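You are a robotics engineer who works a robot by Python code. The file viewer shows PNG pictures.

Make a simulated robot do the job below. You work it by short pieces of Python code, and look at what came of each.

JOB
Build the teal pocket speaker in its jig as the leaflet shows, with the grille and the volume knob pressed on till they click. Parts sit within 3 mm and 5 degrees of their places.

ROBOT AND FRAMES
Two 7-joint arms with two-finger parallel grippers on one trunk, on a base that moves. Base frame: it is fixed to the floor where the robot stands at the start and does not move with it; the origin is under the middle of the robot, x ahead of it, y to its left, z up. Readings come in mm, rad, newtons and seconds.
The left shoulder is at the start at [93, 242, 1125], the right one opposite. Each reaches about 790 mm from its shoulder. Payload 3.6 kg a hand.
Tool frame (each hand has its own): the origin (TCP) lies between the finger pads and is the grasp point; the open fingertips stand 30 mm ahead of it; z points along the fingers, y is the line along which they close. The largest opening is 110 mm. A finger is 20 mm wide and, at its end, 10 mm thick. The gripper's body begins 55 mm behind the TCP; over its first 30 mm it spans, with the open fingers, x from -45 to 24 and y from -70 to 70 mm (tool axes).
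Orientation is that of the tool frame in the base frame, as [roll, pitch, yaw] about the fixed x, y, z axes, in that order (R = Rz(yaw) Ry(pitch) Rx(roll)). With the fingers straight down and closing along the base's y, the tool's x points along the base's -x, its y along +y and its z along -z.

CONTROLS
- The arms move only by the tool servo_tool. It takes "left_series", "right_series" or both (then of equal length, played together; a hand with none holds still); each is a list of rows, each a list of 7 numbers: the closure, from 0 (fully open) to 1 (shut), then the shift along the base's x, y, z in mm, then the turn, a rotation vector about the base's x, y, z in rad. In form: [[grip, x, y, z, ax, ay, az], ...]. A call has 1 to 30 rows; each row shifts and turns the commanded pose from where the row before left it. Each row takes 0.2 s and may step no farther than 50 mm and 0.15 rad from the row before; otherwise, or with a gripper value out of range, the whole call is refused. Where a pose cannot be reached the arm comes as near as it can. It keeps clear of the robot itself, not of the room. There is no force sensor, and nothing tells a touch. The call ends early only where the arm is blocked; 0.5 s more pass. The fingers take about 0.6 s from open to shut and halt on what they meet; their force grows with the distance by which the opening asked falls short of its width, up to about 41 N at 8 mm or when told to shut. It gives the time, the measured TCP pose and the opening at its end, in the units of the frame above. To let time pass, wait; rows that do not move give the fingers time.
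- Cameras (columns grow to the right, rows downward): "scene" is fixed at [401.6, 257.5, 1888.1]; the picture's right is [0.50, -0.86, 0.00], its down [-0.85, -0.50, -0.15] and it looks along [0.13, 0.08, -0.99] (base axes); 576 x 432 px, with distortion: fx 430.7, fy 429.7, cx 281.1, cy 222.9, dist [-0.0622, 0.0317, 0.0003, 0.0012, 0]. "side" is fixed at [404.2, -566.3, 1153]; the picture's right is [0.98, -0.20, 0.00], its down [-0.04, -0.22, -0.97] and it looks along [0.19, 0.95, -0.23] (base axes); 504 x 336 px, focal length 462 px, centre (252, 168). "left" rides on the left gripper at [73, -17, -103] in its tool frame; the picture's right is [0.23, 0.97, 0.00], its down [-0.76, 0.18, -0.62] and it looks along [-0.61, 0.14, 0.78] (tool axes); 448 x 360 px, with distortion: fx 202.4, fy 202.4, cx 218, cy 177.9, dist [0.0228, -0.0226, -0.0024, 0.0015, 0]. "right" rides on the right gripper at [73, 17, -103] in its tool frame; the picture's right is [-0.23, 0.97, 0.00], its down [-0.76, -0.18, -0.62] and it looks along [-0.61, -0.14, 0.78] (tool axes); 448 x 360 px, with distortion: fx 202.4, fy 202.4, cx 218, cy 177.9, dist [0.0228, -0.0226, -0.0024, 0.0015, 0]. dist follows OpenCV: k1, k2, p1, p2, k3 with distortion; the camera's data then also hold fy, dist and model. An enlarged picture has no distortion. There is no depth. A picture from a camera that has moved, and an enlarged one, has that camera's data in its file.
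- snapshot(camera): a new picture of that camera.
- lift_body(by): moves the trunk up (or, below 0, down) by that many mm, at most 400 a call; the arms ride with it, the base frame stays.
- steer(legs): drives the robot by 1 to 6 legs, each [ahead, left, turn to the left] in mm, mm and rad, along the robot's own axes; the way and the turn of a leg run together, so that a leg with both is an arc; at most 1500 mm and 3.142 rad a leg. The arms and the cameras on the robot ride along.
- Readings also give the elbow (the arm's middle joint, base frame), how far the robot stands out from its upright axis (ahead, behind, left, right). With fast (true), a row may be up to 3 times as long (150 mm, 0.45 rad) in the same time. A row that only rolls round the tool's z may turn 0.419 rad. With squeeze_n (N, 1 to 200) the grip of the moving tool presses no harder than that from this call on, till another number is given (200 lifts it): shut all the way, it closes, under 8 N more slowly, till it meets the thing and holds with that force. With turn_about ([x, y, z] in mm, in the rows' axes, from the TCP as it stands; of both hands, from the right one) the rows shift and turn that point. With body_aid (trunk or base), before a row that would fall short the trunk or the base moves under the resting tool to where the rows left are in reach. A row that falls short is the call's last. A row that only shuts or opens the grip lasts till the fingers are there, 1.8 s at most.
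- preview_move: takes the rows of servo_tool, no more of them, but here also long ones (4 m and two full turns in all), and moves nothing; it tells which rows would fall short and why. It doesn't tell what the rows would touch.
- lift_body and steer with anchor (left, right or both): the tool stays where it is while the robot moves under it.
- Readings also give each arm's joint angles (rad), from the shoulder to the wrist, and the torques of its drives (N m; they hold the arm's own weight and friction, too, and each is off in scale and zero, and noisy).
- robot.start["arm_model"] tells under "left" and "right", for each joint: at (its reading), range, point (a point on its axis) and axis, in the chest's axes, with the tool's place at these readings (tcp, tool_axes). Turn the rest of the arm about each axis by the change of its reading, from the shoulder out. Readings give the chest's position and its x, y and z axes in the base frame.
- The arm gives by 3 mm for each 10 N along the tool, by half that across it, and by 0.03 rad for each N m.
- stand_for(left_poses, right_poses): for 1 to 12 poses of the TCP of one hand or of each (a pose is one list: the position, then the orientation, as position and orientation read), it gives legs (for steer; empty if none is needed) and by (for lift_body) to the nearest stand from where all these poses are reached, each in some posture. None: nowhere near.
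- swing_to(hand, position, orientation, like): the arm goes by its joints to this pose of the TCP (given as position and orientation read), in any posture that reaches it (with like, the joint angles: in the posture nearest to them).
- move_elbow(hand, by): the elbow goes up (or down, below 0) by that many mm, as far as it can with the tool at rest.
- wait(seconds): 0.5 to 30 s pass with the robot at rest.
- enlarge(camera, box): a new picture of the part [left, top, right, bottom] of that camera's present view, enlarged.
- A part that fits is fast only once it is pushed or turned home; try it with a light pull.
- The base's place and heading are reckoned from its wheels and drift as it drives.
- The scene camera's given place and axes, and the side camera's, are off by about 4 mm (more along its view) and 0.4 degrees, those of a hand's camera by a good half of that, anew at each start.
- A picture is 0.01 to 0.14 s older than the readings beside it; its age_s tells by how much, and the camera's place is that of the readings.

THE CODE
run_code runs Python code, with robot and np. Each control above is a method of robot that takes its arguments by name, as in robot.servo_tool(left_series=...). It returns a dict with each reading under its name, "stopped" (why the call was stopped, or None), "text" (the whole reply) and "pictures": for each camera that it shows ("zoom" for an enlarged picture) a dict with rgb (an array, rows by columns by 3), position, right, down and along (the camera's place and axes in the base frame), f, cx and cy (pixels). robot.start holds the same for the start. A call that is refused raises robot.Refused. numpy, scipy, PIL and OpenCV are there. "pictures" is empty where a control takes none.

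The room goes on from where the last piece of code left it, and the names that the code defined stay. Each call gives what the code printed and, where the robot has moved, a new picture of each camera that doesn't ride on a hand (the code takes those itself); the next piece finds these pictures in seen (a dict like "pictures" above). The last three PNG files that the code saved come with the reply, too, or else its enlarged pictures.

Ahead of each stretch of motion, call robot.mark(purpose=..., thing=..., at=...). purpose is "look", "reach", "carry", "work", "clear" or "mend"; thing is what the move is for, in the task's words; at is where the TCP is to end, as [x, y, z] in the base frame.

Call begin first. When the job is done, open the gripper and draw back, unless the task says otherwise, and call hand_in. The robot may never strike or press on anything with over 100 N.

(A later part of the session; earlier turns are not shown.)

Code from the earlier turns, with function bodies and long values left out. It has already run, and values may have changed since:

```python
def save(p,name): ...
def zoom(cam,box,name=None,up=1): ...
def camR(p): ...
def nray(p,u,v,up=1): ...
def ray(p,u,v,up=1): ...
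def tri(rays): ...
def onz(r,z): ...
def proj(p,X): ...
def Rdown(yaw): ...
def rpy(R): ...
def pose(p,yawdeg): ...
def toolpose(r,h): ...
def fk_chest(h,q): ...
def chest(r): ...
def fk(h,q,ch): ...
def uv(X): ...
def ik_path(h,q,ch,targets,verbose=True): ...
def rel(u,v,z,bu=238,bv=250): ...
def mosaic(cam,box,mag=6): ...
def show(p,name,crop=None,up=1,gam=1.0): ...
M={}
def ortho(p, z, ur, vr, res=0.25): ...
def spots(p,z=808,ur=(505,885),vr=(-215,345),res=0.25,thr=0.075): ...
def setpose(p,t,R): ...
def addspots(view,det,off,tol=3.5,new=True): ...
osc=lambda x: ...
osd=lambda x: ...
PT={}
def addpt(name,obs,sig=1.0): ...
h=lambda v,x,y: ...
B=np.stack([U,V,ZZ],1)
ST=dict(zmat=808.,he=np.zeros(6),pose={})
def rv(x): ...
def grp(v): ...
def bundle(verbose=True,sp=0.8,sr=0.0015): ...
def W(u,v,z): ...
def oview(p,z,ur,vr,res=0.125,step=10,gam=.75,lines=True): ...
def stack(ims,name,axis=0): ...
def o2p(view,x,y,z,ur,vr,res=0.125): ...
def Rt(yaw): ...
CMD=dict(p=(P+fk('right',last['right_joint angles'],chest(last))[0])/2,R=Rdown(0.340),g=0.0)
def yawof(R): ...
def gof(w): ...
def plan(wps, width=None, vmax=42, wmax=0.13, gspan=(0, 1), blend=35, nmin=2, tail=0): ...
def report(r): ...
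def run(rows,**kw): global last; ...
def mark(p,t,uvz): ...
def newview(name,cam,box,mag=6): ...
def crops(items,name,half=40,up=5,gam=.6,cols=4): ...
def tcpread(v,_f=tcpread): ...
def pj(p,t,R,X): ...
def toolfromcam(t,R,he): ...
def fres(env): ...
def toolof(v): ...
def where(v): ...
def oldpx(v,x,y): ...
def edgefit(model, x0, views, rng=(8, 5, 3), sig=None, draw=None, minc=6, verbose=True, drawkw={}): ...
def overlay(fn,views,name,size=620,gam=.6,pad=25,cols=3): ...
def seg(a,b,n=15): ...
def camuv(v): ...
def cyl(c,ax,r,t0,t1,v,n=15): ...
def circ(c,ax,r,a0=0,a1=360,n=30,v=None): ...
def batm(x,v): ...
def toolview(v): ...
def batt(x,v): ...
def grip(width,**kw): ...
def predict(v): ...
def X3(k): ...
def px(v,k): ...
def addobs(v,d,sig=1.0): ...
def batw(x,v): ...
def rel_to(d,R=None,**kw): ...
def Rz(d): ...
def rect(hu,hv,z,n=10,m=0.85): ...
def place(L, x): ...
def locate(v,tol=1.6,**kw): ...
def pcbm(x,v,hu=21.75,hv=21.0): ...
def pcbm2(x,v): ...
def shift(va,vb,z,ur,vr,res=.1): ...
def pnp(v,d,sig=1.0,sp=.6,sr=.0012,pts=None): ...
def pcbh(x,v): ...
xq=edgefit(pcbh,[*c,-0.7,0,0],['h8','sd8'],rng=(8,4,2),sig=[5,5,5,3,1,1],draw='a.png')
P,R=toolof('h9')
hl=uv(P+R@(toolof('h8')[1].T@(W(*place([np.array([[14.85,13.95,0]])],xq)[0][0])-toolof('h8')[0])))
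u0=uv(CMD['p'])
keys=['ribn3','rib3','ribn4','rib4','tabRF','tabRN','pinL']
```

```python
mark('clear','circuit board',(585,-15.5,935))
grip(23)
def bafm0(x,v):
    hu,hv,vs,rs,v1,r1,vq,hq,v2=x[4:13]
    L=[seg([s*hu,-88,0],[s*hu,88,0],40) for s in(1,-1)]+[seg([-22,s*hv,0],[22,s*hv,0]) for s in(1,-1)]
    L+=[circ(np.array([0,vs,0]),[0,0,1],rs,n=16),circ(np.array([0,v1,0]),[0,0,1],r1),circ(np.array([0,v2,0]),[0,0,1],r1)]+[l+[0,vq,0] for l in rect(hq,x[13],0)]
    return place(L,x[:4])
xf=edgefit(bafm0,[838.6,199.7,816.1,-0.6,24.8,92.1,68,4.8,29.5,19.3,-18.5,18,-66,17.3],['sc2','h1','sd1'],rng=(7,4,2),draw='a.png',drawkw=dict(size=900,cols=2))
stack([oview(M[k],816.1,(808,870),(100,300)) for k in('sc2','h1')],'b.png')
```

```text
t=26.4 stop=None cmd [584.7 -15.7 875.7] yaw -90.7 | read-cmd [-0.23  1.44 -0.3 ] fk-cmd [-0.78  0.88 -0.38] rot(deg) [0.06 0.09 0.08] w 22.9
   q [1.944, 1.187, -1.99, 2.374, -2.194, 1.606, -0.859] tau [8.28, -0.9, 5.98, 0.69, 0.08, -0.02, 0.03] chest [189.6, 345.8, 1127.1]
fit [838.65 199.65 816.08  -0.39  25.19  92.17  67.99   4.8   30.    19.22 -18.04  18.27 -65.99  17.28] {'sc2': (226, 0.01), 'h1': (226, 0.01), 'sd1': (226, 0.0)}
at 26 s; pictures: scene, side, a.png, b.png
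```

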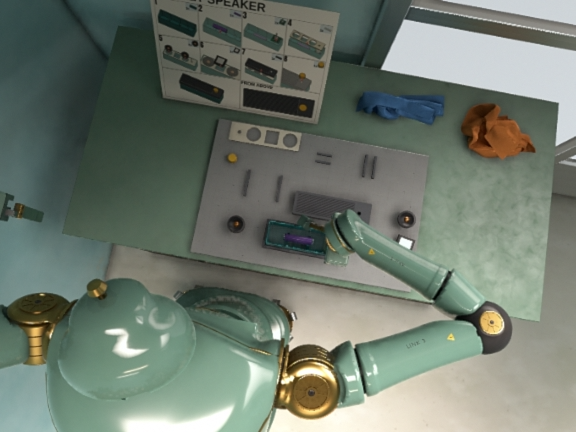

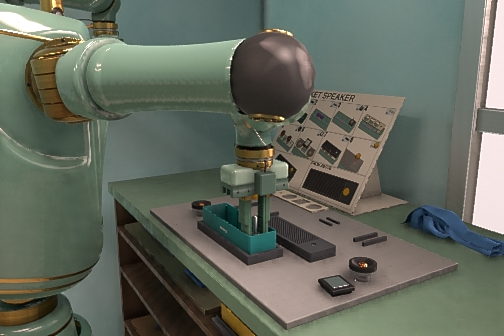

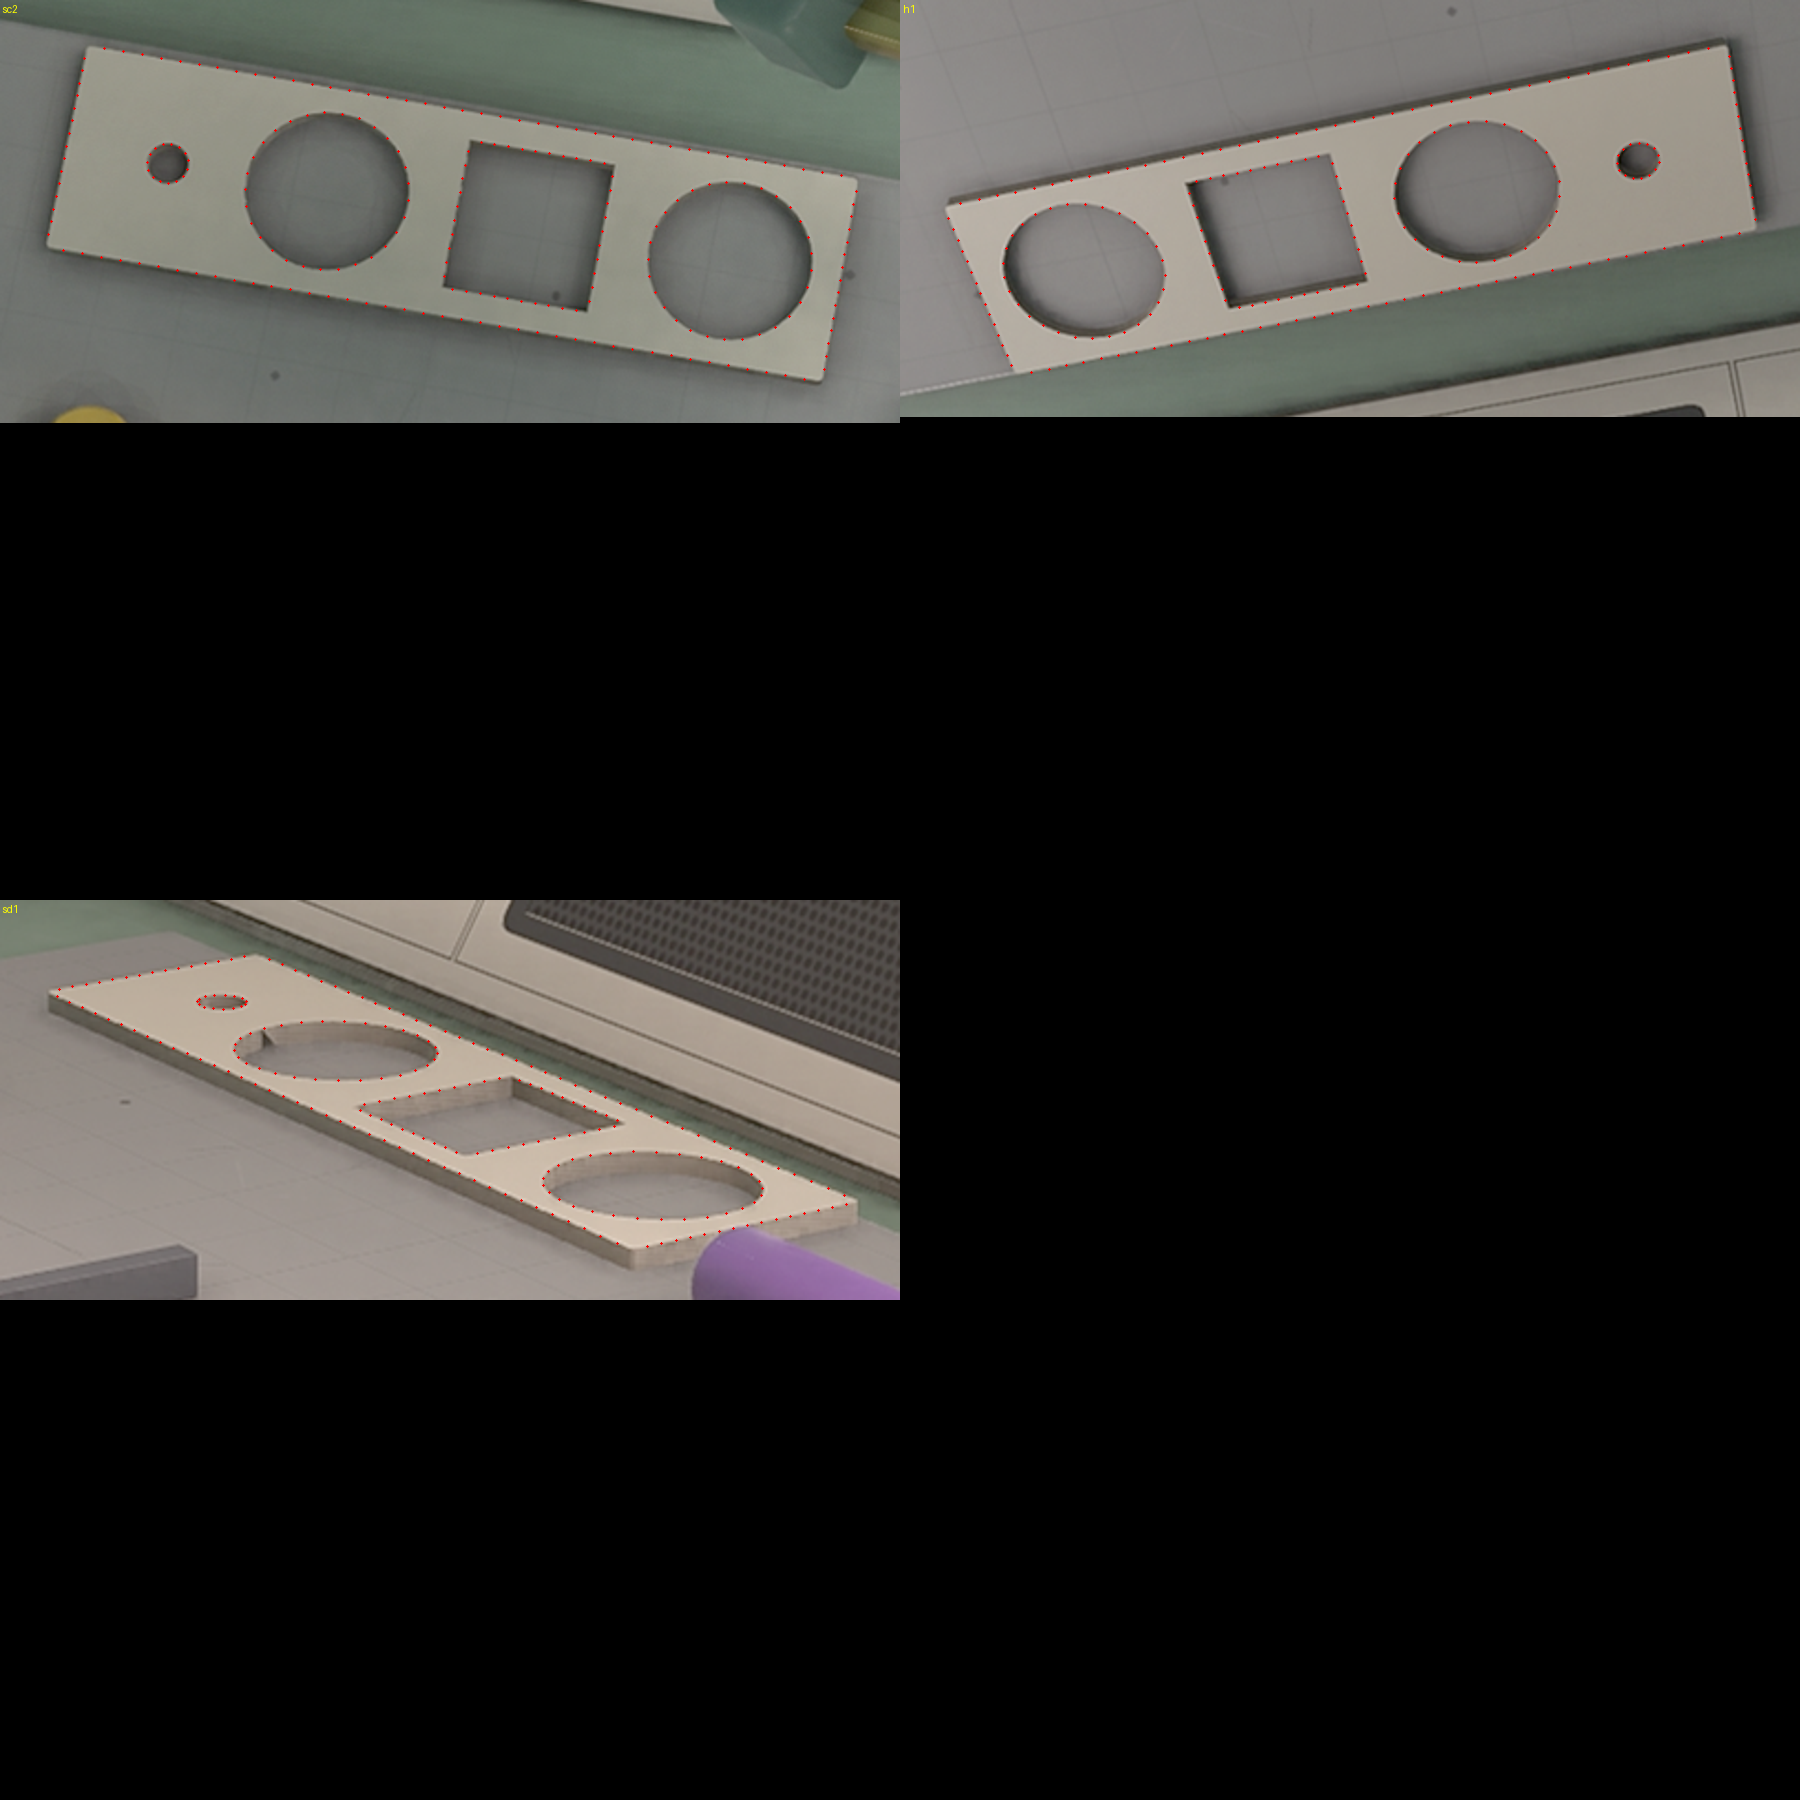

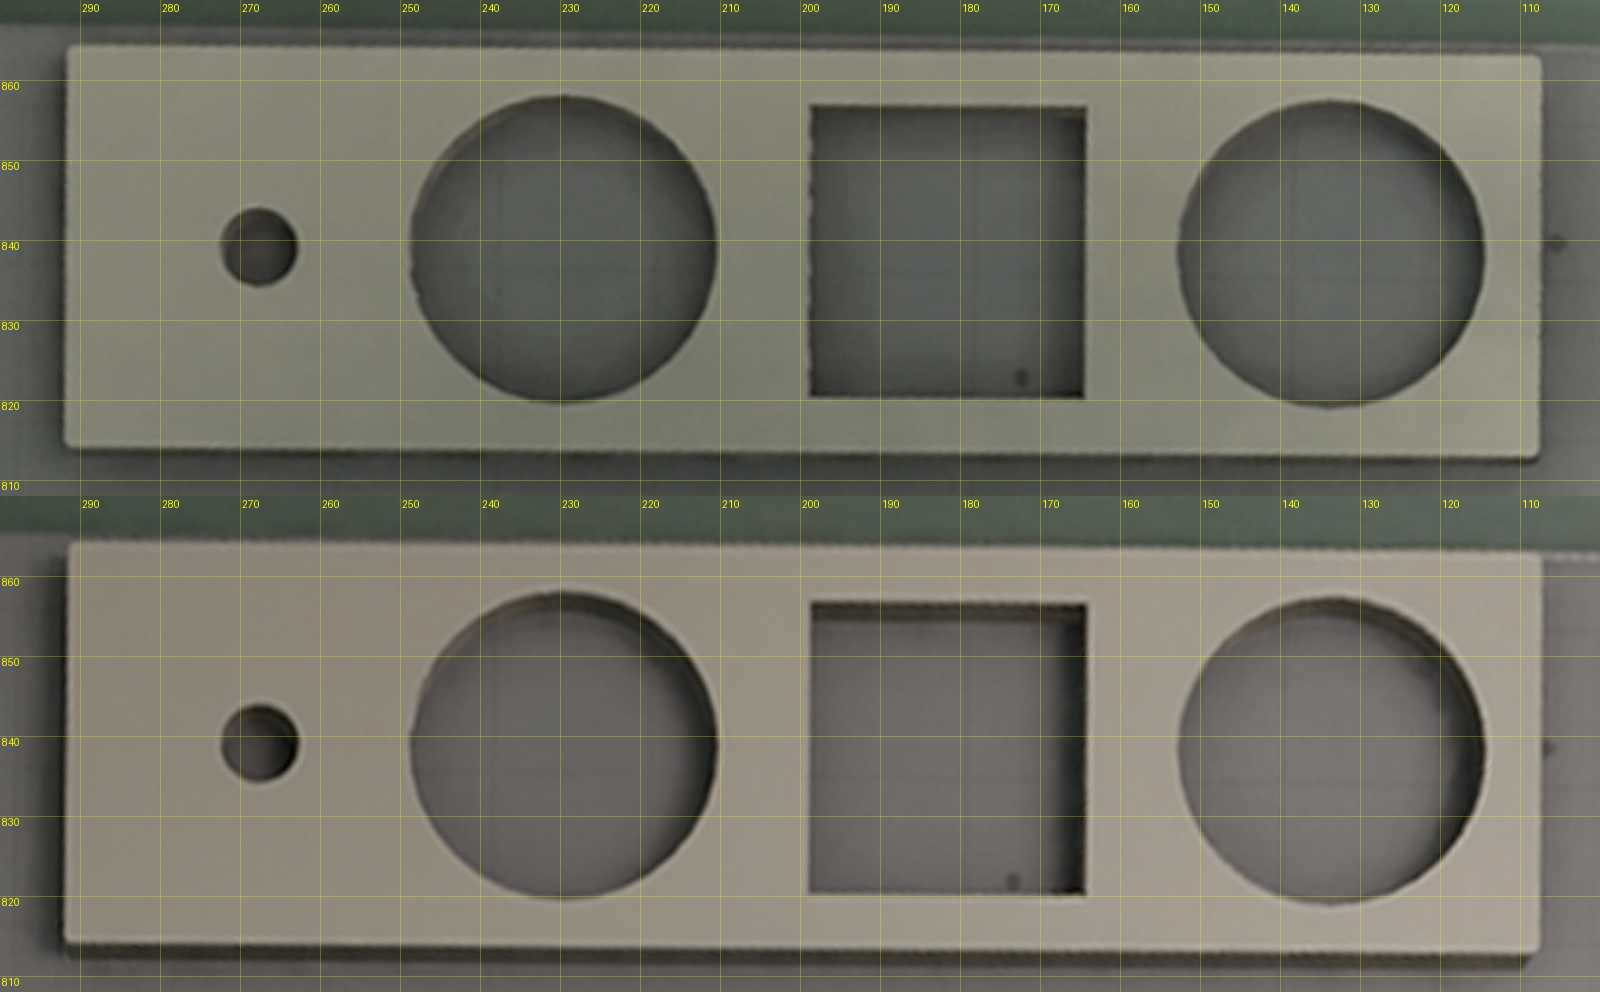

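```python
BAF=xf[4:].copy()
g=place([np.array([[0,6.4,0]])],xf[:4])[0][0]; print(g)
u0=uv(CMD['p'])
rows=plan([((u0[0],u0[1],945),None),((g[0]+.8,g[1]-.5,925),Rt(xf[3])),((g[0]+.8,g[1]-.5,862),None)],blend=38,width=22)
print(len(rows),robot.preview_move(right_series=rows)['text'])
print(np.round(np.cumsum(np.array(rows)[:6,1:4]@B,0),1))
```

```text
[838.69 206.05 816.08]
17 every row is in reach
[[ 0.   0.  13.4]
 [ 0.2  0.2 40.1]
 [15.9 13.8 65.7]
 [35.9 31.2 66.5]
 [56.  48.6 64.9]
 [76.1 66.1 63.3]]
at 26 s; pictures: scene, side
```

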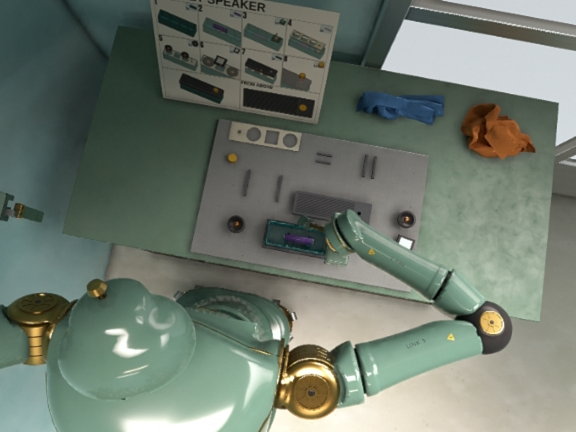

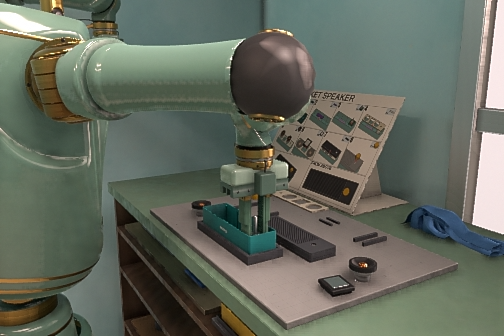

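```python
rows=plan([((u0[0],u0[1],955),None),((g[0]+.8,g[1]-.5,925),Rt(xf[3])),((g[0]+.8,g[1]-.5,862),None)],blend=28)
mark('reach','baffle',(g[0],g[1],842.6))
run(rows)
newview('h11','right',[30,20,420,220]); newview('sd11','side',[258,160,342,236]); newview('sc11','scene',[258,205,354,277])
locate('h11')
show(M['h11'],'a.png',gam=.6,up=.65); show(M['sd11'],'b.png',up=2); show(M['sc11'],'c.png',up=2)
```

```text
t=30.4 stop=None cmd [839.49 205.55 862.  ] yaw -0.39 | read-cmd [-1.66  3.82  0.3 ] fk-cmd [-1.96  2.89 -0.31] rot(deg) [-0.15  0.   -0.15] w 22.9
   q [1.787, 0.052, -1.927, 0.902, -1.792, 1.553, -2.782] tau [18.49, 0.77, 5.84, -1.64, 0.09, -0.04, -0.1] chest [187.0, 345.1, 1131.4]
spots 5 5
at 30 s; pictures: scene, side, a.png, b.png, c.png
```

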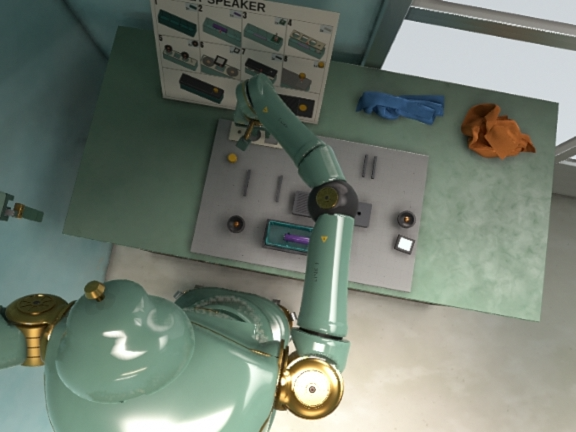

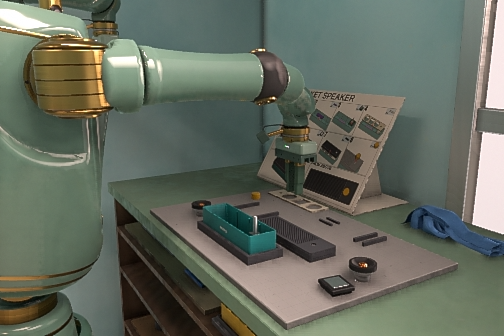

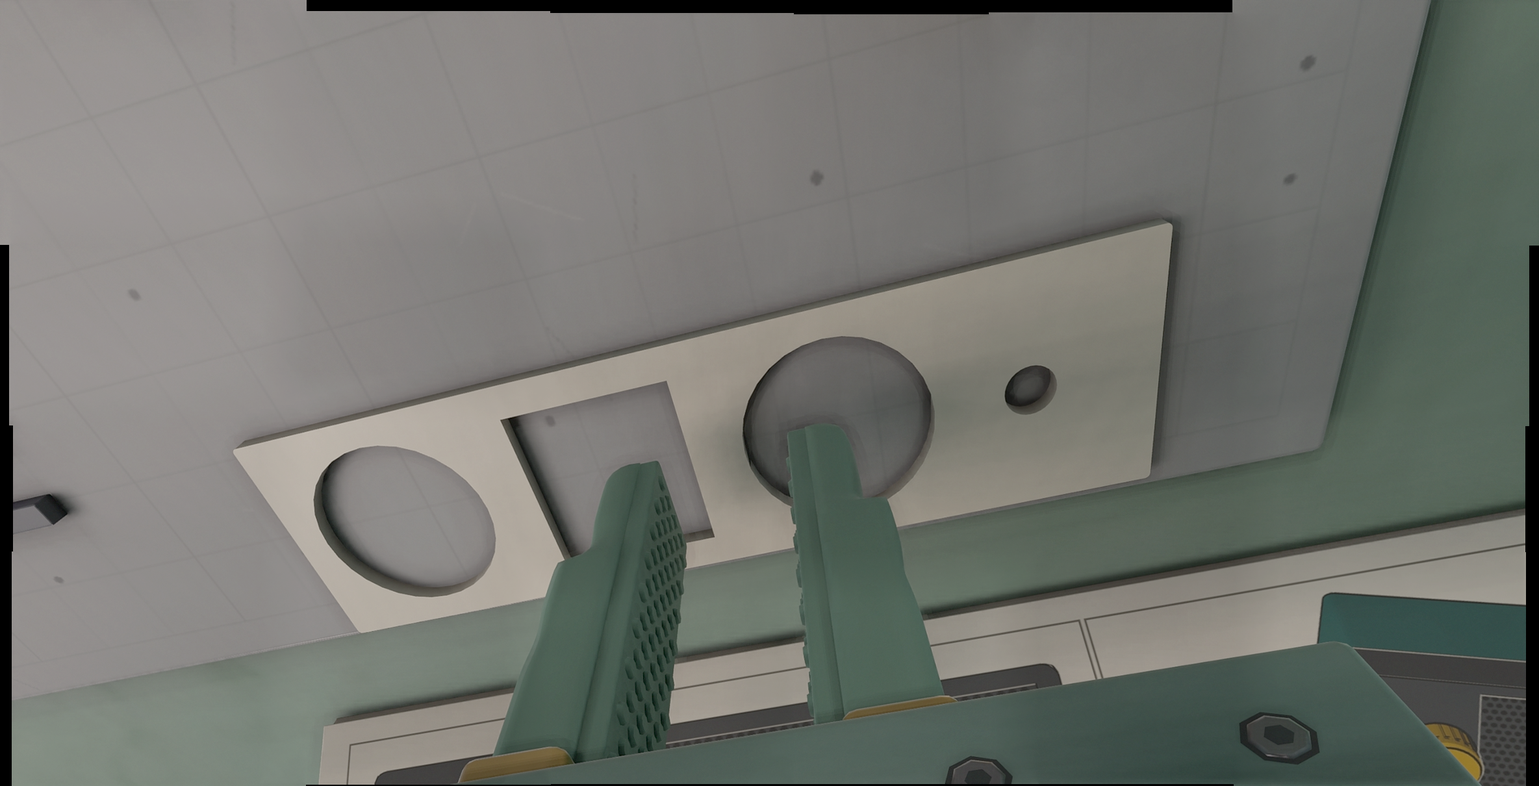

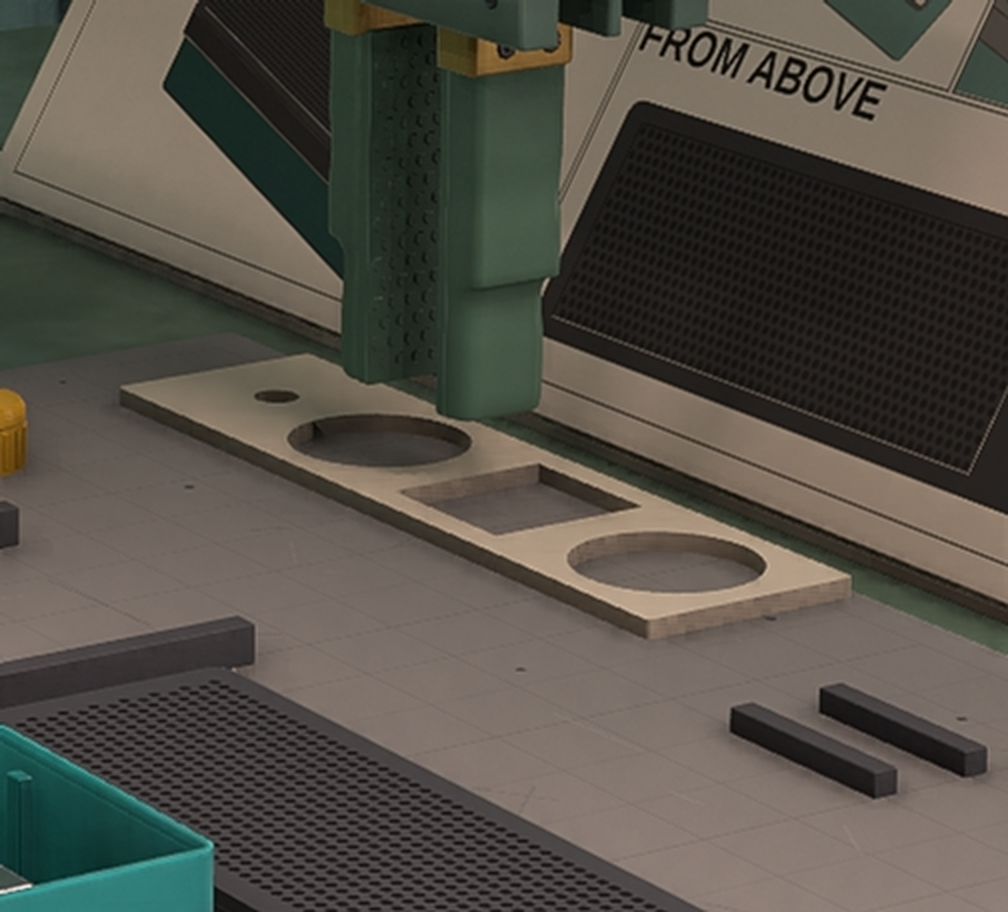

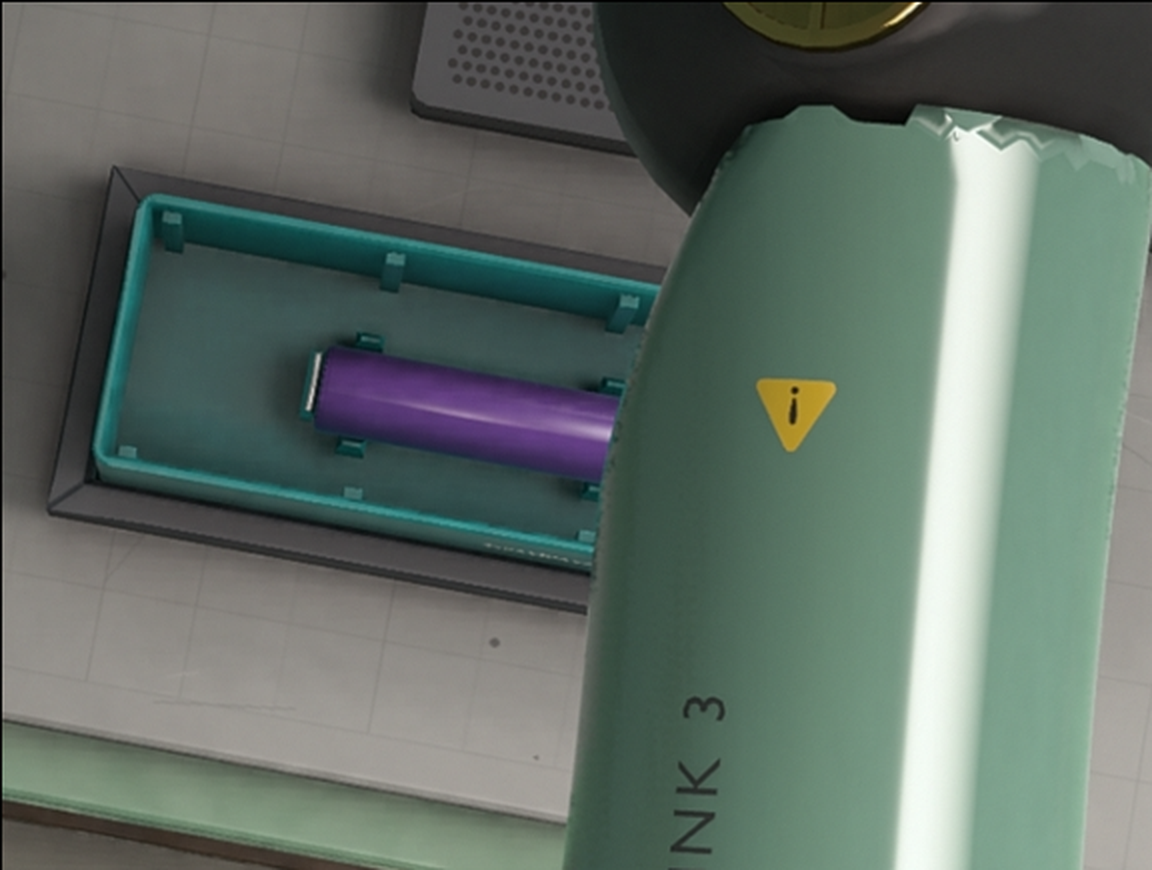

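```python
bundle(False,sp=.5); where('h11'); print(ST['he'],ST['zmat'],ST['det']['tcp h11'],np.abs(ST['det']['h11']).max())
def bafL(v=None,hand=False):
    hu,hv,vs,rs,v1,r1,vq,hq,v2,hqv=BAF
    L=[seg([s*hu,-88,0],[s*hu,88,0],40) for s in(1,-1)]+[seg([-22,s*hv,0],[22,s*hv,0]) for s in(1,-1)]
    L+=[circ(np.array([0,vs,0]),[0,0,1],rs,n=16),circ(np.array([0,v1,0]),[0,0,1],r1),circ(np.array([0,v2,0]),[0,0,1],r1)]+[l+[0,vq,0] for l in rect(hq,hqv,0)]
    return L
def bafm(x,v): return place(bafL(),x)
x1=edgefit(bafm,xf[:4],['sc2','h1','sd1'],rng=(3,2))
x2=edgefit(bafm,xf[:4],['h11'],rng=(5,3,2))
g=place([np.array([[0,6.4,0]])],x2)[0][0]; P,R=toolof('h11'); print('grip',g,'delta',g-uv(P+30*R[:,2]))
```

```text
h11 TCP [838.46 208.65 861.87] tip [838.45 208.58 831.87] yaw -0.61 true-cmd [-1.04  3.09 -0.13] rot(deg) [-0.13  0.01 -0.22]
[-1.38  1.64  0.78 -0.45  0.89  2.01] 812.0212127497981 [ 0.54 -0.13  0.19  0.2  -0.22 -0.49] 0.21801036872403756
fit [838.53 199.85 816.    -0.36] {'sc2': (226, 0.03), 'h1': (226, 0.02), 'sd1': (226, 0.02)}
fit [838.63 199.85 815.95  -0.36] {'h11': (200, 0.49)}
grip [838.67 206.25 815.95] delta [  0.22  -2.33 -15.93]
at 30 s; pictures: none, as the robot has not moved
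```

```python
u0=uv(CMD['p'])
run(plan([(tuple(u0+[0.2,-2.2,-9]),Rt(-0.2)),(tuple(u0+[0.2,-2.2,-19.2]),None)],vmax=10,blend=4))
def quick(v,box=[60,40,400,200]):
    newview(v,'right',box); predict(v)
def baft(x,v): return place([l*[1,1,1] for l in bafL()],x)
def inworld_from(v,model,x0,xw,**kw):
    # fit a part with the predicted camera; print how the hand stands to it
    x=edgefit(model,x0,[v],**kw); P,R=toolof(v); return x,P,R
quick('h12'); x3,P,R=inworld_from('h12',bafm,x2,None,rng=(10,5,2))
g=place([np.array([[0,6.4,0]])],x3)[0][0]; print('grip - tip',g-uv(P+30*R[:,2]),'yaw diff',x3[3]-yawof(R))
show(M['h12'],'a.png',gam=.6,up=.6)
```

```text
t=31.6 stop=None cmd [839.69 203.35 842.8 ] yaw -0.2 | read-cmd [-0.93  0.68 -1.  ] fk-cmd [-0.71  0.54  0.35] rot(deg) [-0.15  0.06  0.06] w 22.9
   q [1.751, 0.052, -1.932, 0.881, -1.798, 1.52, -2.789] tau [17.53, 0.28, 5.34, -2.07, 0.15, 0.0, -0.02] chest [187.1, 345.2, 1131.4]
fit [838.24 199.89 815.97  -0.4 ] {'h12': (202, 0.5)}
grip - tip [-0.47  2.1   3.61] yaw diff -0.23047137788983688
at 32 s; pictures: scene, side, a.png
```

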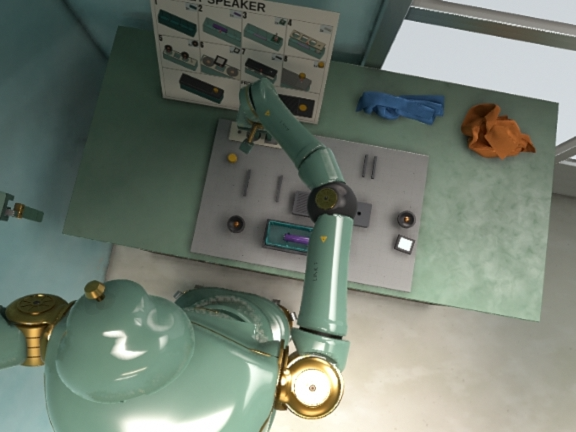

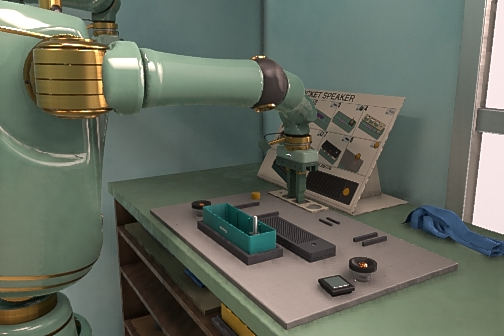

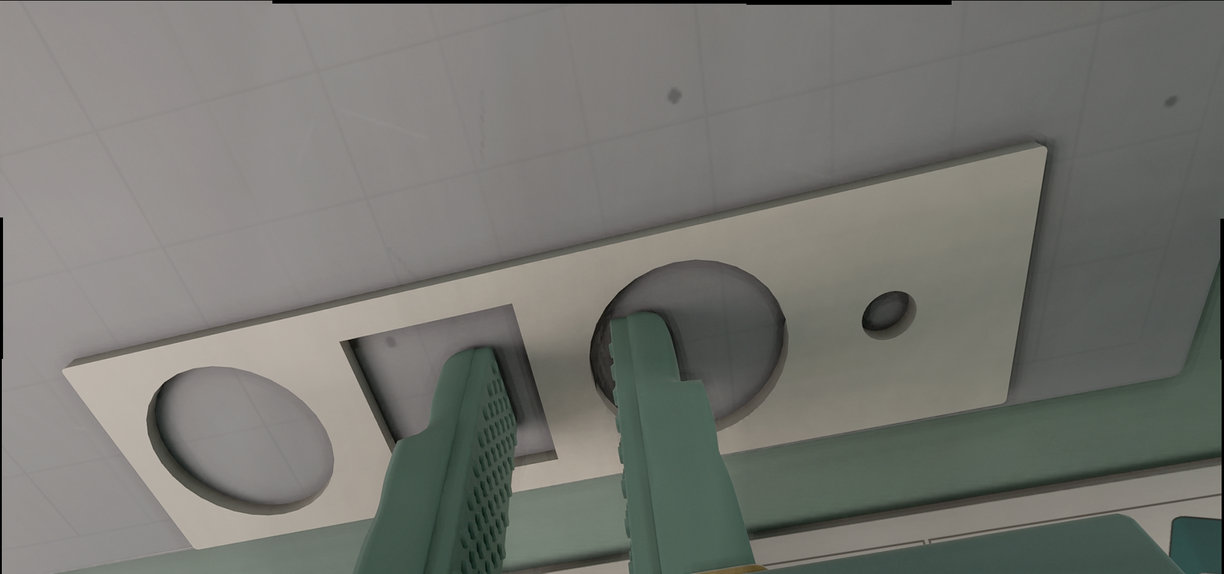

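```python
d=W(-0.4,1.9,0)
run([[CMD['g'],*map(float,d),0,0,-0.002],[1,0,0,0,0,0,0]])
quick('h13'); x3,P,R=inworld_from('h13',bafm,x2,None,rng=(10,5,2))
g=place([np.array([[0,6.4,0]])],x3)[0][0]; print('grip - tip',g-uv(P+30*R[:,2]),'yaw diff',x3[3]-yawof(R))
x3=edgefit(bafm,list(x3)+[0,0],['h13'],rng=(4,2))
show(M['h13'],'a.png',gam=.6,up=.6)
```

```text
t=32.4 stop=None cmd [839.29 205.25 842.8 ] yaw -0.31 | read-cmd [-1.78  1.47 -1.4 ] fk-cmd [-1.62  1.09  0.45] rot(deg) [-0.15  0.06  0.17] w 11.4
   q [1.752, 0.049, -1.932, 0.885, -1.798, 1.52, -2.784] tau [17.93, 0.4, 5.91, -1.52, 0.01, 0.02, -0.09] chest [187.1, 345.2, 1131.3]
fit [837.62 200.62 815.77  -0.3 ] {'h13': (202, 0.48)}
grip - tip [-0.09  0.57  3.64] yaw diff -0.14998066179857703
fit [837.61 200.67 815.77  -0.32  -0.06   0.14] {'h13': (203, 0.47)}
at 32 s; pictures: scene, side, a.png
```

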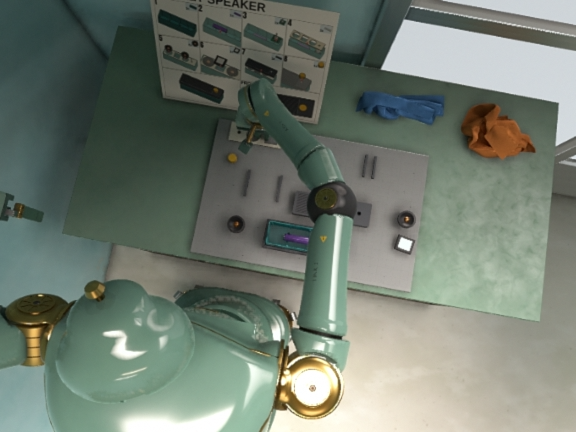

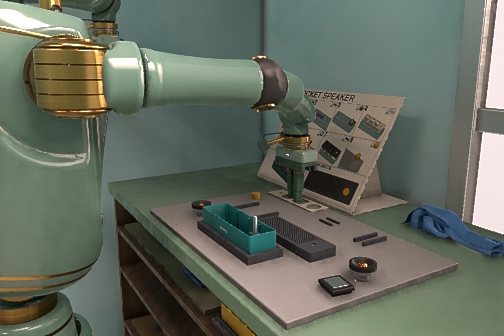

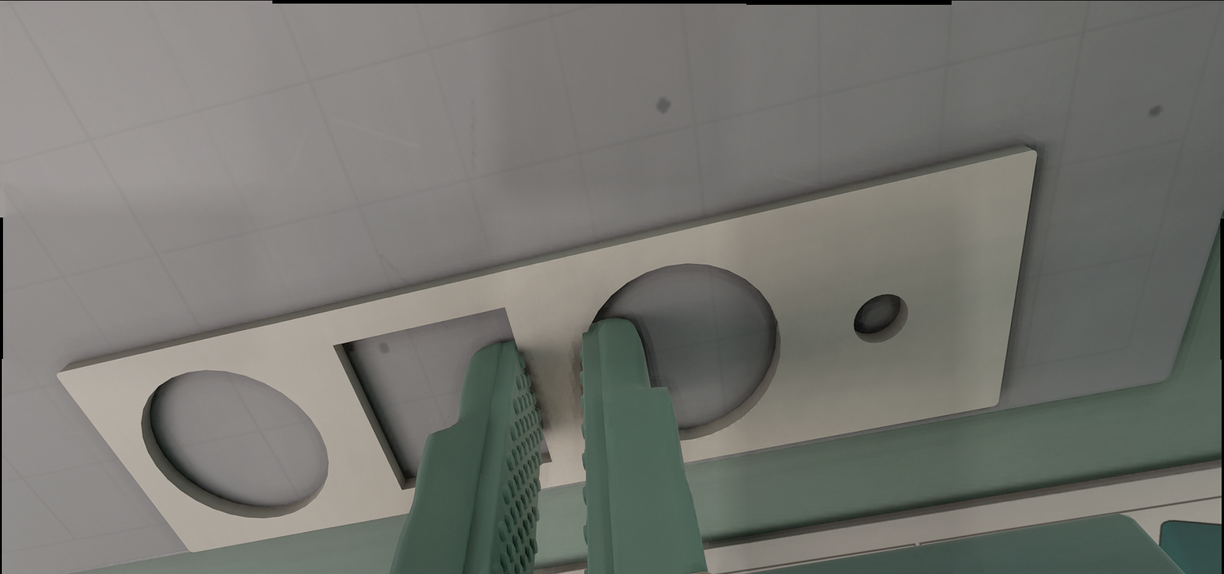

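```python
u0=uv(CMD['p'])
rows=plan([((u0[0],u0[1],885),None),((712,125,935),Rt(-90)),((585.7,45.2,940),Rt(-180.7)),((585.7,45.2,920),None)],blend=22,wmax=.146,vmax=36,tail=1)
print(len(rows),max(np.linalg.norm(r[4:]) for r in rows),robot.preview_move(right_series=rows[:30])['text'])
T=u0+np.cumsum(np.array(rows)[:,1:4]@B,0); print(np.c_[T,np.degrees(np.cumsum(np.array(rows)[:,6]))][[0,1,2,3,4,8,14,20,23,24,25,26,-1]].round(1))
```

```text
26 0.14382446129972792 every row is in reach
Traceback (most recent call last):
  File "code48", line 5, in <module>
    T=u0+np.cumsum(np.array(rows)[:,1:4]@B,0); print(np.c_[T,np.degrees(np.cumsum(np.array(rows)[:,6]))][[0,1,2,3,4,8,14,20,23,24,25,26,-1]].round(1))
                                                     ~~~~~~~~~~~~~~~~~~~~~~~~~~~~~~~~~~~~~~~~~~~~~~~~~~~^^^^^^^^^^^^^^^^^^^^^^^^^^^^^^^^^^^^
IndexError: index 26 is out of bounds for axis 0 with size 26
at 32 s; pictures: scene, side
```

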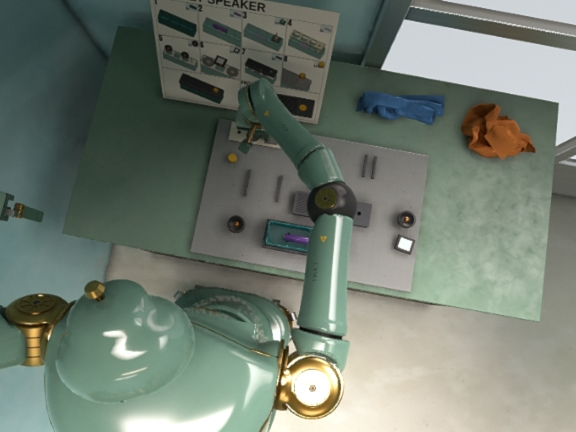

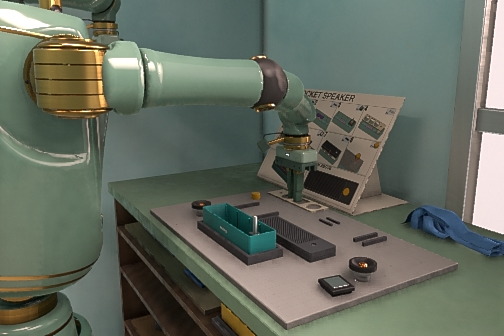

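```python
mark('carry','baffle',(585.8,45.6,886.8))
run(rows)
newview('h14','right',[30,0,430,220]); newview('sd14','side',[190,180,290,270]); locate('h14')
show(M['h14'],'a.png',gam=.6,up=.65); show(M['sd14'],'b.png',up=1.7)
```

```text
t=37.8 stop=None cmd [585.7  45.2 920. ] yaw 179.3 | read-cmd [-0.88 -0.31  0.8 ] fk-cmd [-1.43 -0.12  1.32] rot(deg) [-0.09 -0.23  0.01] w 11.4
   q [1.803, 1.004, -1.669, 2.393, -2.194, 1.827, 0.819] tau [8.8, 0.46, 6.33, -0.27, -0.03, -0.12, -0.02] chest [187.0, 345.0, 1131.4]
spots 4 4
at 38 s; pictures: scene, side, a.png, b.png
```

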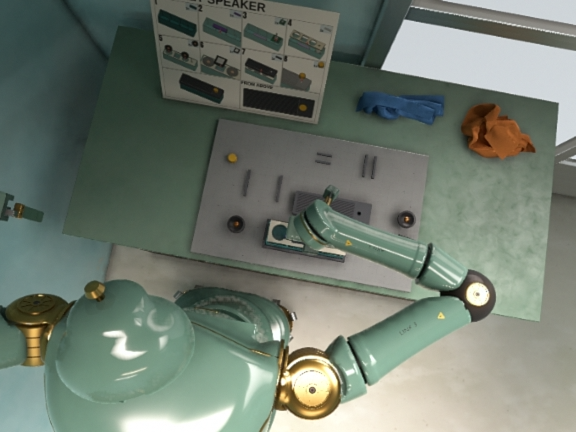

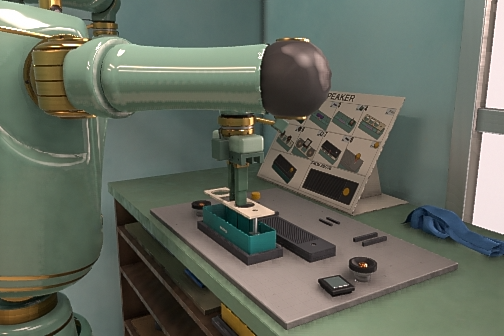

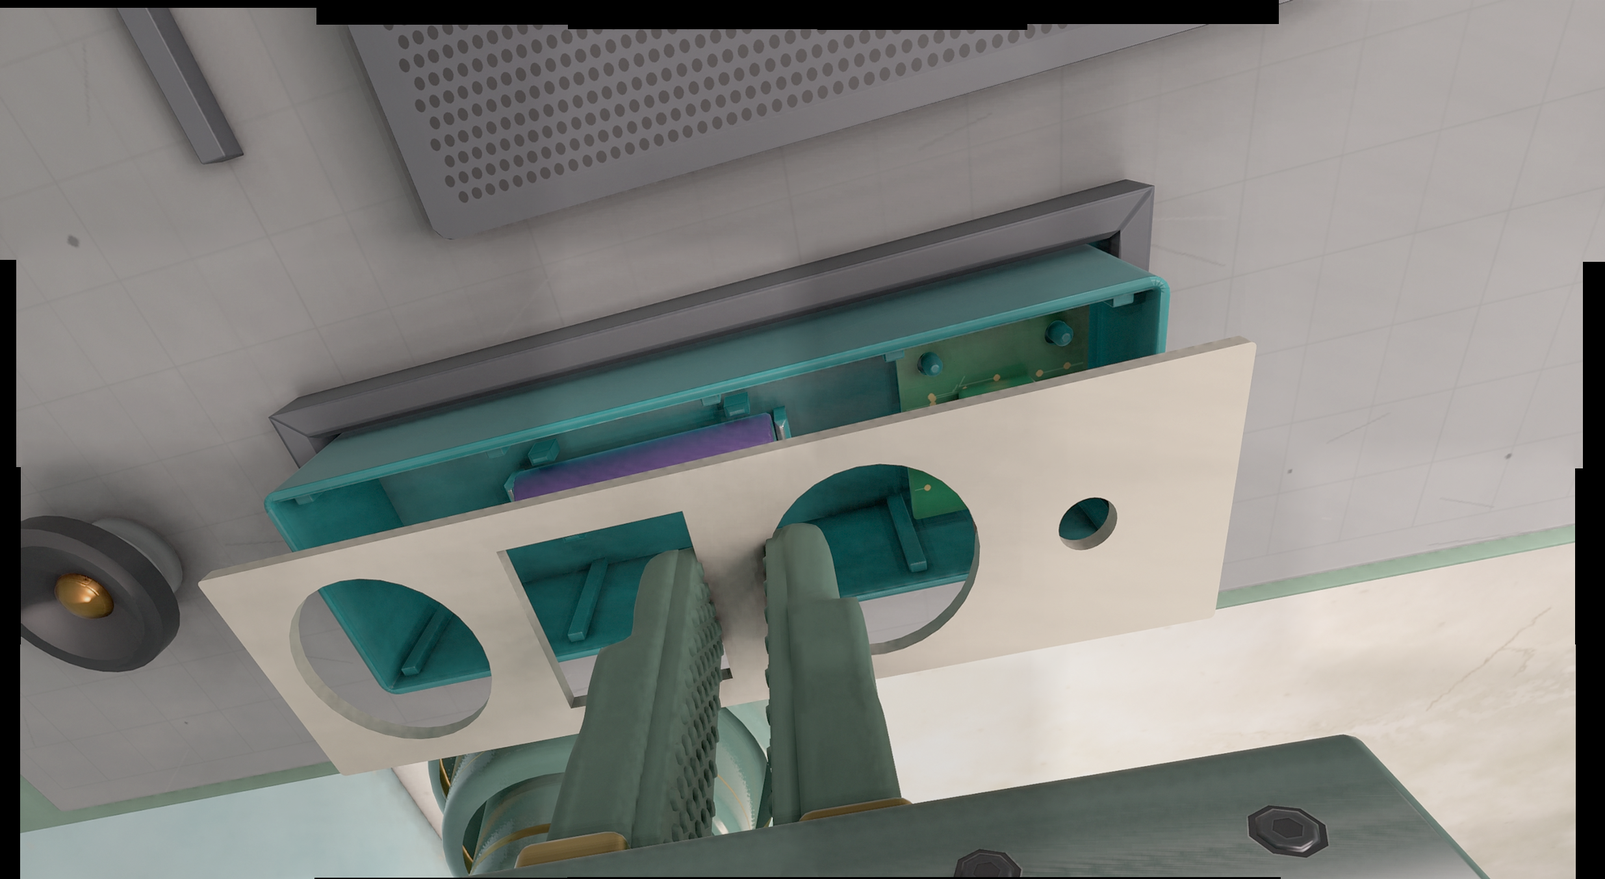

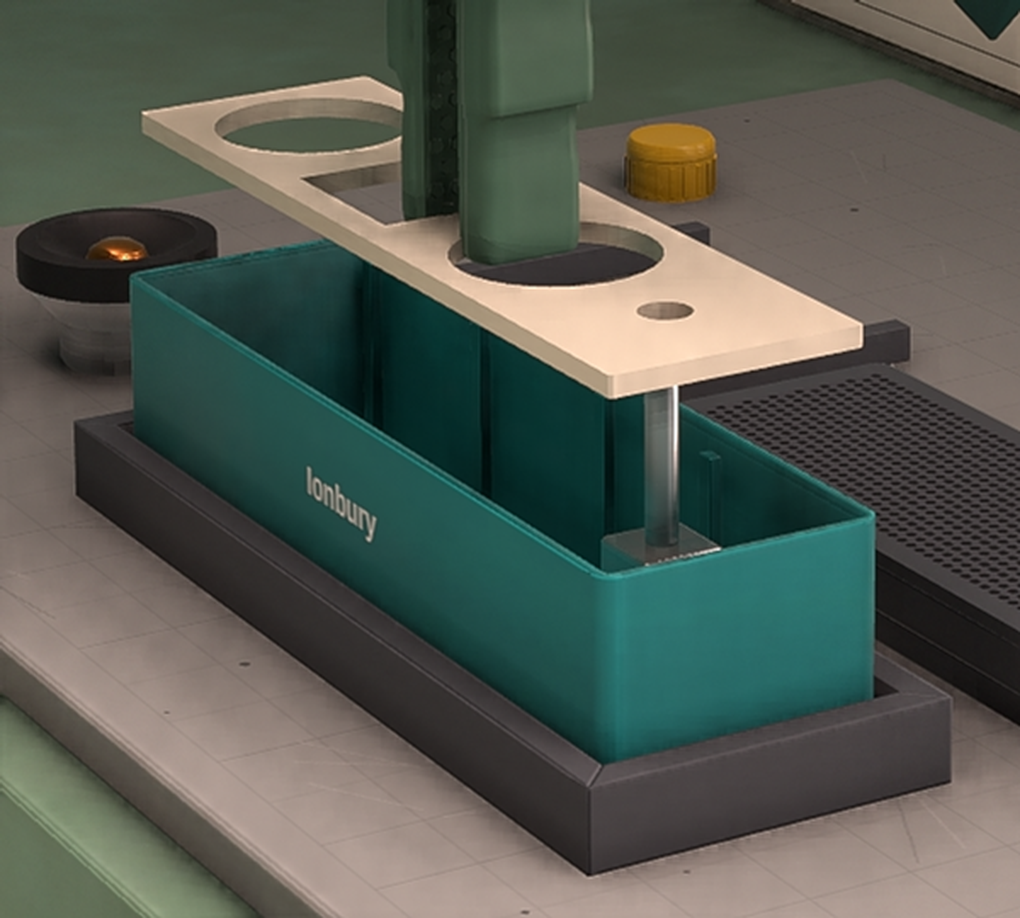

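```python
bundle(False,sp=.5); where('h14'); print(ST['he'],ST['zmat'],ST['det']['tcp h14'],np.abs(ST['det']['h14']).max())
P,R=toolof('h14'); c=uv(P+R@[0,-7,26.4])
xa=edgefit(bafm,[*c,179.2,0,0],['h14','sd14'],rng=(10,5,2))
print('small hole',place([np.array([[0,68,-4.]])],xa)[0])
keys=['ribn1','ribn2','ribn4','pinL','pinR','jig_pn','rib5','tabLF']
crops([('h14',*px('h14',k)) for k in keys],'a.png',half=30,up=4,cols=8)
def boxm0(x,v):
    hu,hv=x[4],x[5]; cam=camuv(v)-x[:3]; L=[]
    for s in(1,-1):
        if s*cam[0]<hu: L.append(seg([s*hu,-88,0],[s*hu,88,0],40))
        if s*cam[1]<hv: L.append(seg([-22,s*hv,0],[22,s*hv,0]))
    if v.startswith('sd'):
        for su,sv in((1,-1),(-1,1)): L+=[cyl(np.array([su*(hu-2.5),sv*(hv-2.5),0]),np.array([0,0,1.]),2.5,-25,-4,v)[0]*0+seg([su*(hu-2.5+2.5*.85),sv*(hv-2.5+2.5*.52),-25],[su*(hu-2.5+2.5*.85),sv*(hv-2.5+2.5*.52),-4])]
    return place(L,x[:4])
xbox0=edgefit(boxm0,[586,52.6,859.5,-0.8,27.8,95],['sc2','h1','sd1','h4'],rng=(5,3,2),draw='b.png',drawkw=dict(cols=2,size=700))
print('ribs centre',np.mean([PT[k] for k in('rib1','rib5','ribn1','ribn5')],0))
```

```text
h14 TCP [584.66  45.1  920.79] tip [584.8   45.05 890.8 ] yaw 179.34 true-cmd [-1.04 -0.1   0.79] rot(deg) [-0.09 -0.28  0.04]
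[-1.39  1.64  0.77 -0.37  0.99  1.83] 811.9998857362706 [-0.01  0.34 -0.02  0.89 -0.02  0.77] 0.09979455355755817
fit [585.15  50.83 894.71 179.15  -0.15  -0.4 ] {'h14': (198, 0.72), 'sd14': (176, 0.27)}
small hole [[584.17 -17.17 890.89]]
Traceback (most recent call last):
  File "code50", line 16, in <module>
    xbox0=edgefit(boxm0,[586,52.6,859.5,-0.8,27.8,95],['sc2','h1','sd1','h4'],rng=(5,3,2),draw='b.png',drawkw=dict(cols=2,size=700))
  File "code25", line 36, in edgefit
    x=least_squares(res,x,loss='cauchy',f_scale=0.8).x
      ~~~~~~~~~~~~~^^^^^^^^^^^^^^^^^^^^^^^^^^^^^^^^^
  File "code25", line 31, in res
    o={v:((pp(x,v)[0]-tg[v][0])*tg[v][1]).sum(1)[tg[v][2]] for v in views}
           ~~~~~~~~~~^~~~~~~~~
ValueError: operands could not be broadcast together with shapes (95,2) (110,2)
at 38 s; pictures: a.png
```

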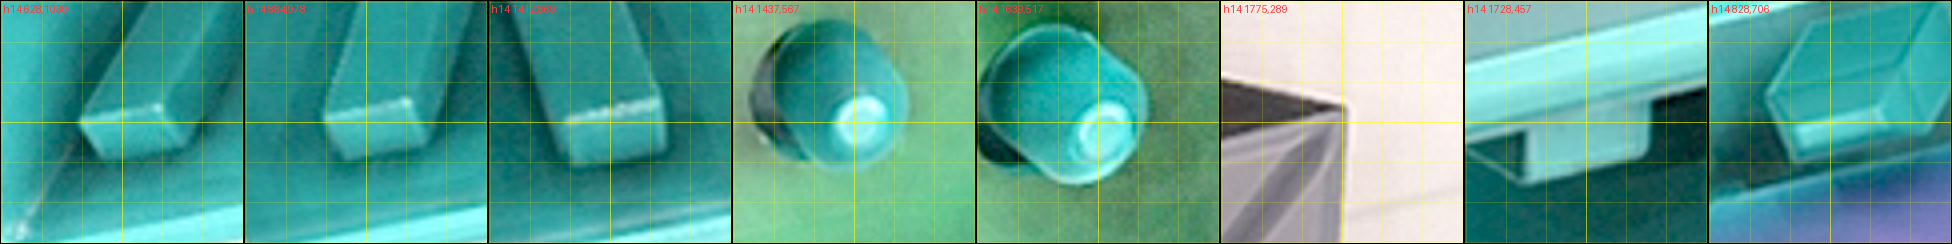

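```python
def boxm0(x,v):
    hu,hv=x[4],x[5]; cam=camuv(v)-np.array([586,52.6,860]); L=[]
    for s in(1,-1):
        if s*cam[0]<20: L.append(seg([s*hu,-88,0],[s*hu,88,0],40))
        if s*cam[1]<88: L.append(seg([-22,s*hv,0],[22,s*hv,0]))
    if v.startswith('sd'):
        for su,sv in((1,-1),(-1,1)):
            c=np.array([su*(hu-3),sv*(hv-3),0]); d=cam-c; n=np.array([-d[1],d[0],0]); n/=np.linalg.norm(n); n*=np.sign(n[0]*su)
            L+=[seg(c+3*n+[0,0,-25],c+3*n+[0,0,-4])]
    return place(L,x[:4])
xbox0=edgefit(boxm0,[586,52.6,859.5,-0.8,27.8,95],['sc2','h1','sd1','h4'],rng=(5,3,2))
print('ribs centre',np.mean([PT[k] for k in('rib1','rib5','ribn1','ribn5')],0))
def boxm(x,v): return boxm0(np.r_[x[0],x[1],xbox0[2],x[2],xbox0[4:]],v)
xbx=edgefit(boxm,xbox0[[0,1,3]],['sc7'],rng=(3,2))
xbx=edgefit(boxm,xbox0[[0,1,3]],['h14','sd14'],rng=(4,3,2),draw='b.png',drawkw=dict(cols=2,size=900))
def shaftm(x,v): return cyl(np.array([x[0],x[1],0]),np.array([0,0,1.]),2.5,860,878,v)
print(edgefit(shaftm,[585.1,-15.4],['sd14'],sig=[1,1],rng=(4,2)))
```

```text
fit [586.14  53.1  860.08  -0.65  27.97  94.07] {'sc2': (70, 0.21), 'h1': (53, 0.26), 'sd1': (85, 0.49), 'h4': (26, 0.2)}
ribs centre [586.11  52.51 856.08]
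fit [585.88  53.28  -0.57] {'sc7': (70, 0.05)}
fit [585.94  53.16  -0.5 ] {'h14': (30, 0.25), 'sd14': (60, 0.5)}
fit [584.82 -15.34] {'sd14': (29, 0.45)}
[584.82 -15.34]
at 38 s; pictures: b.png
```

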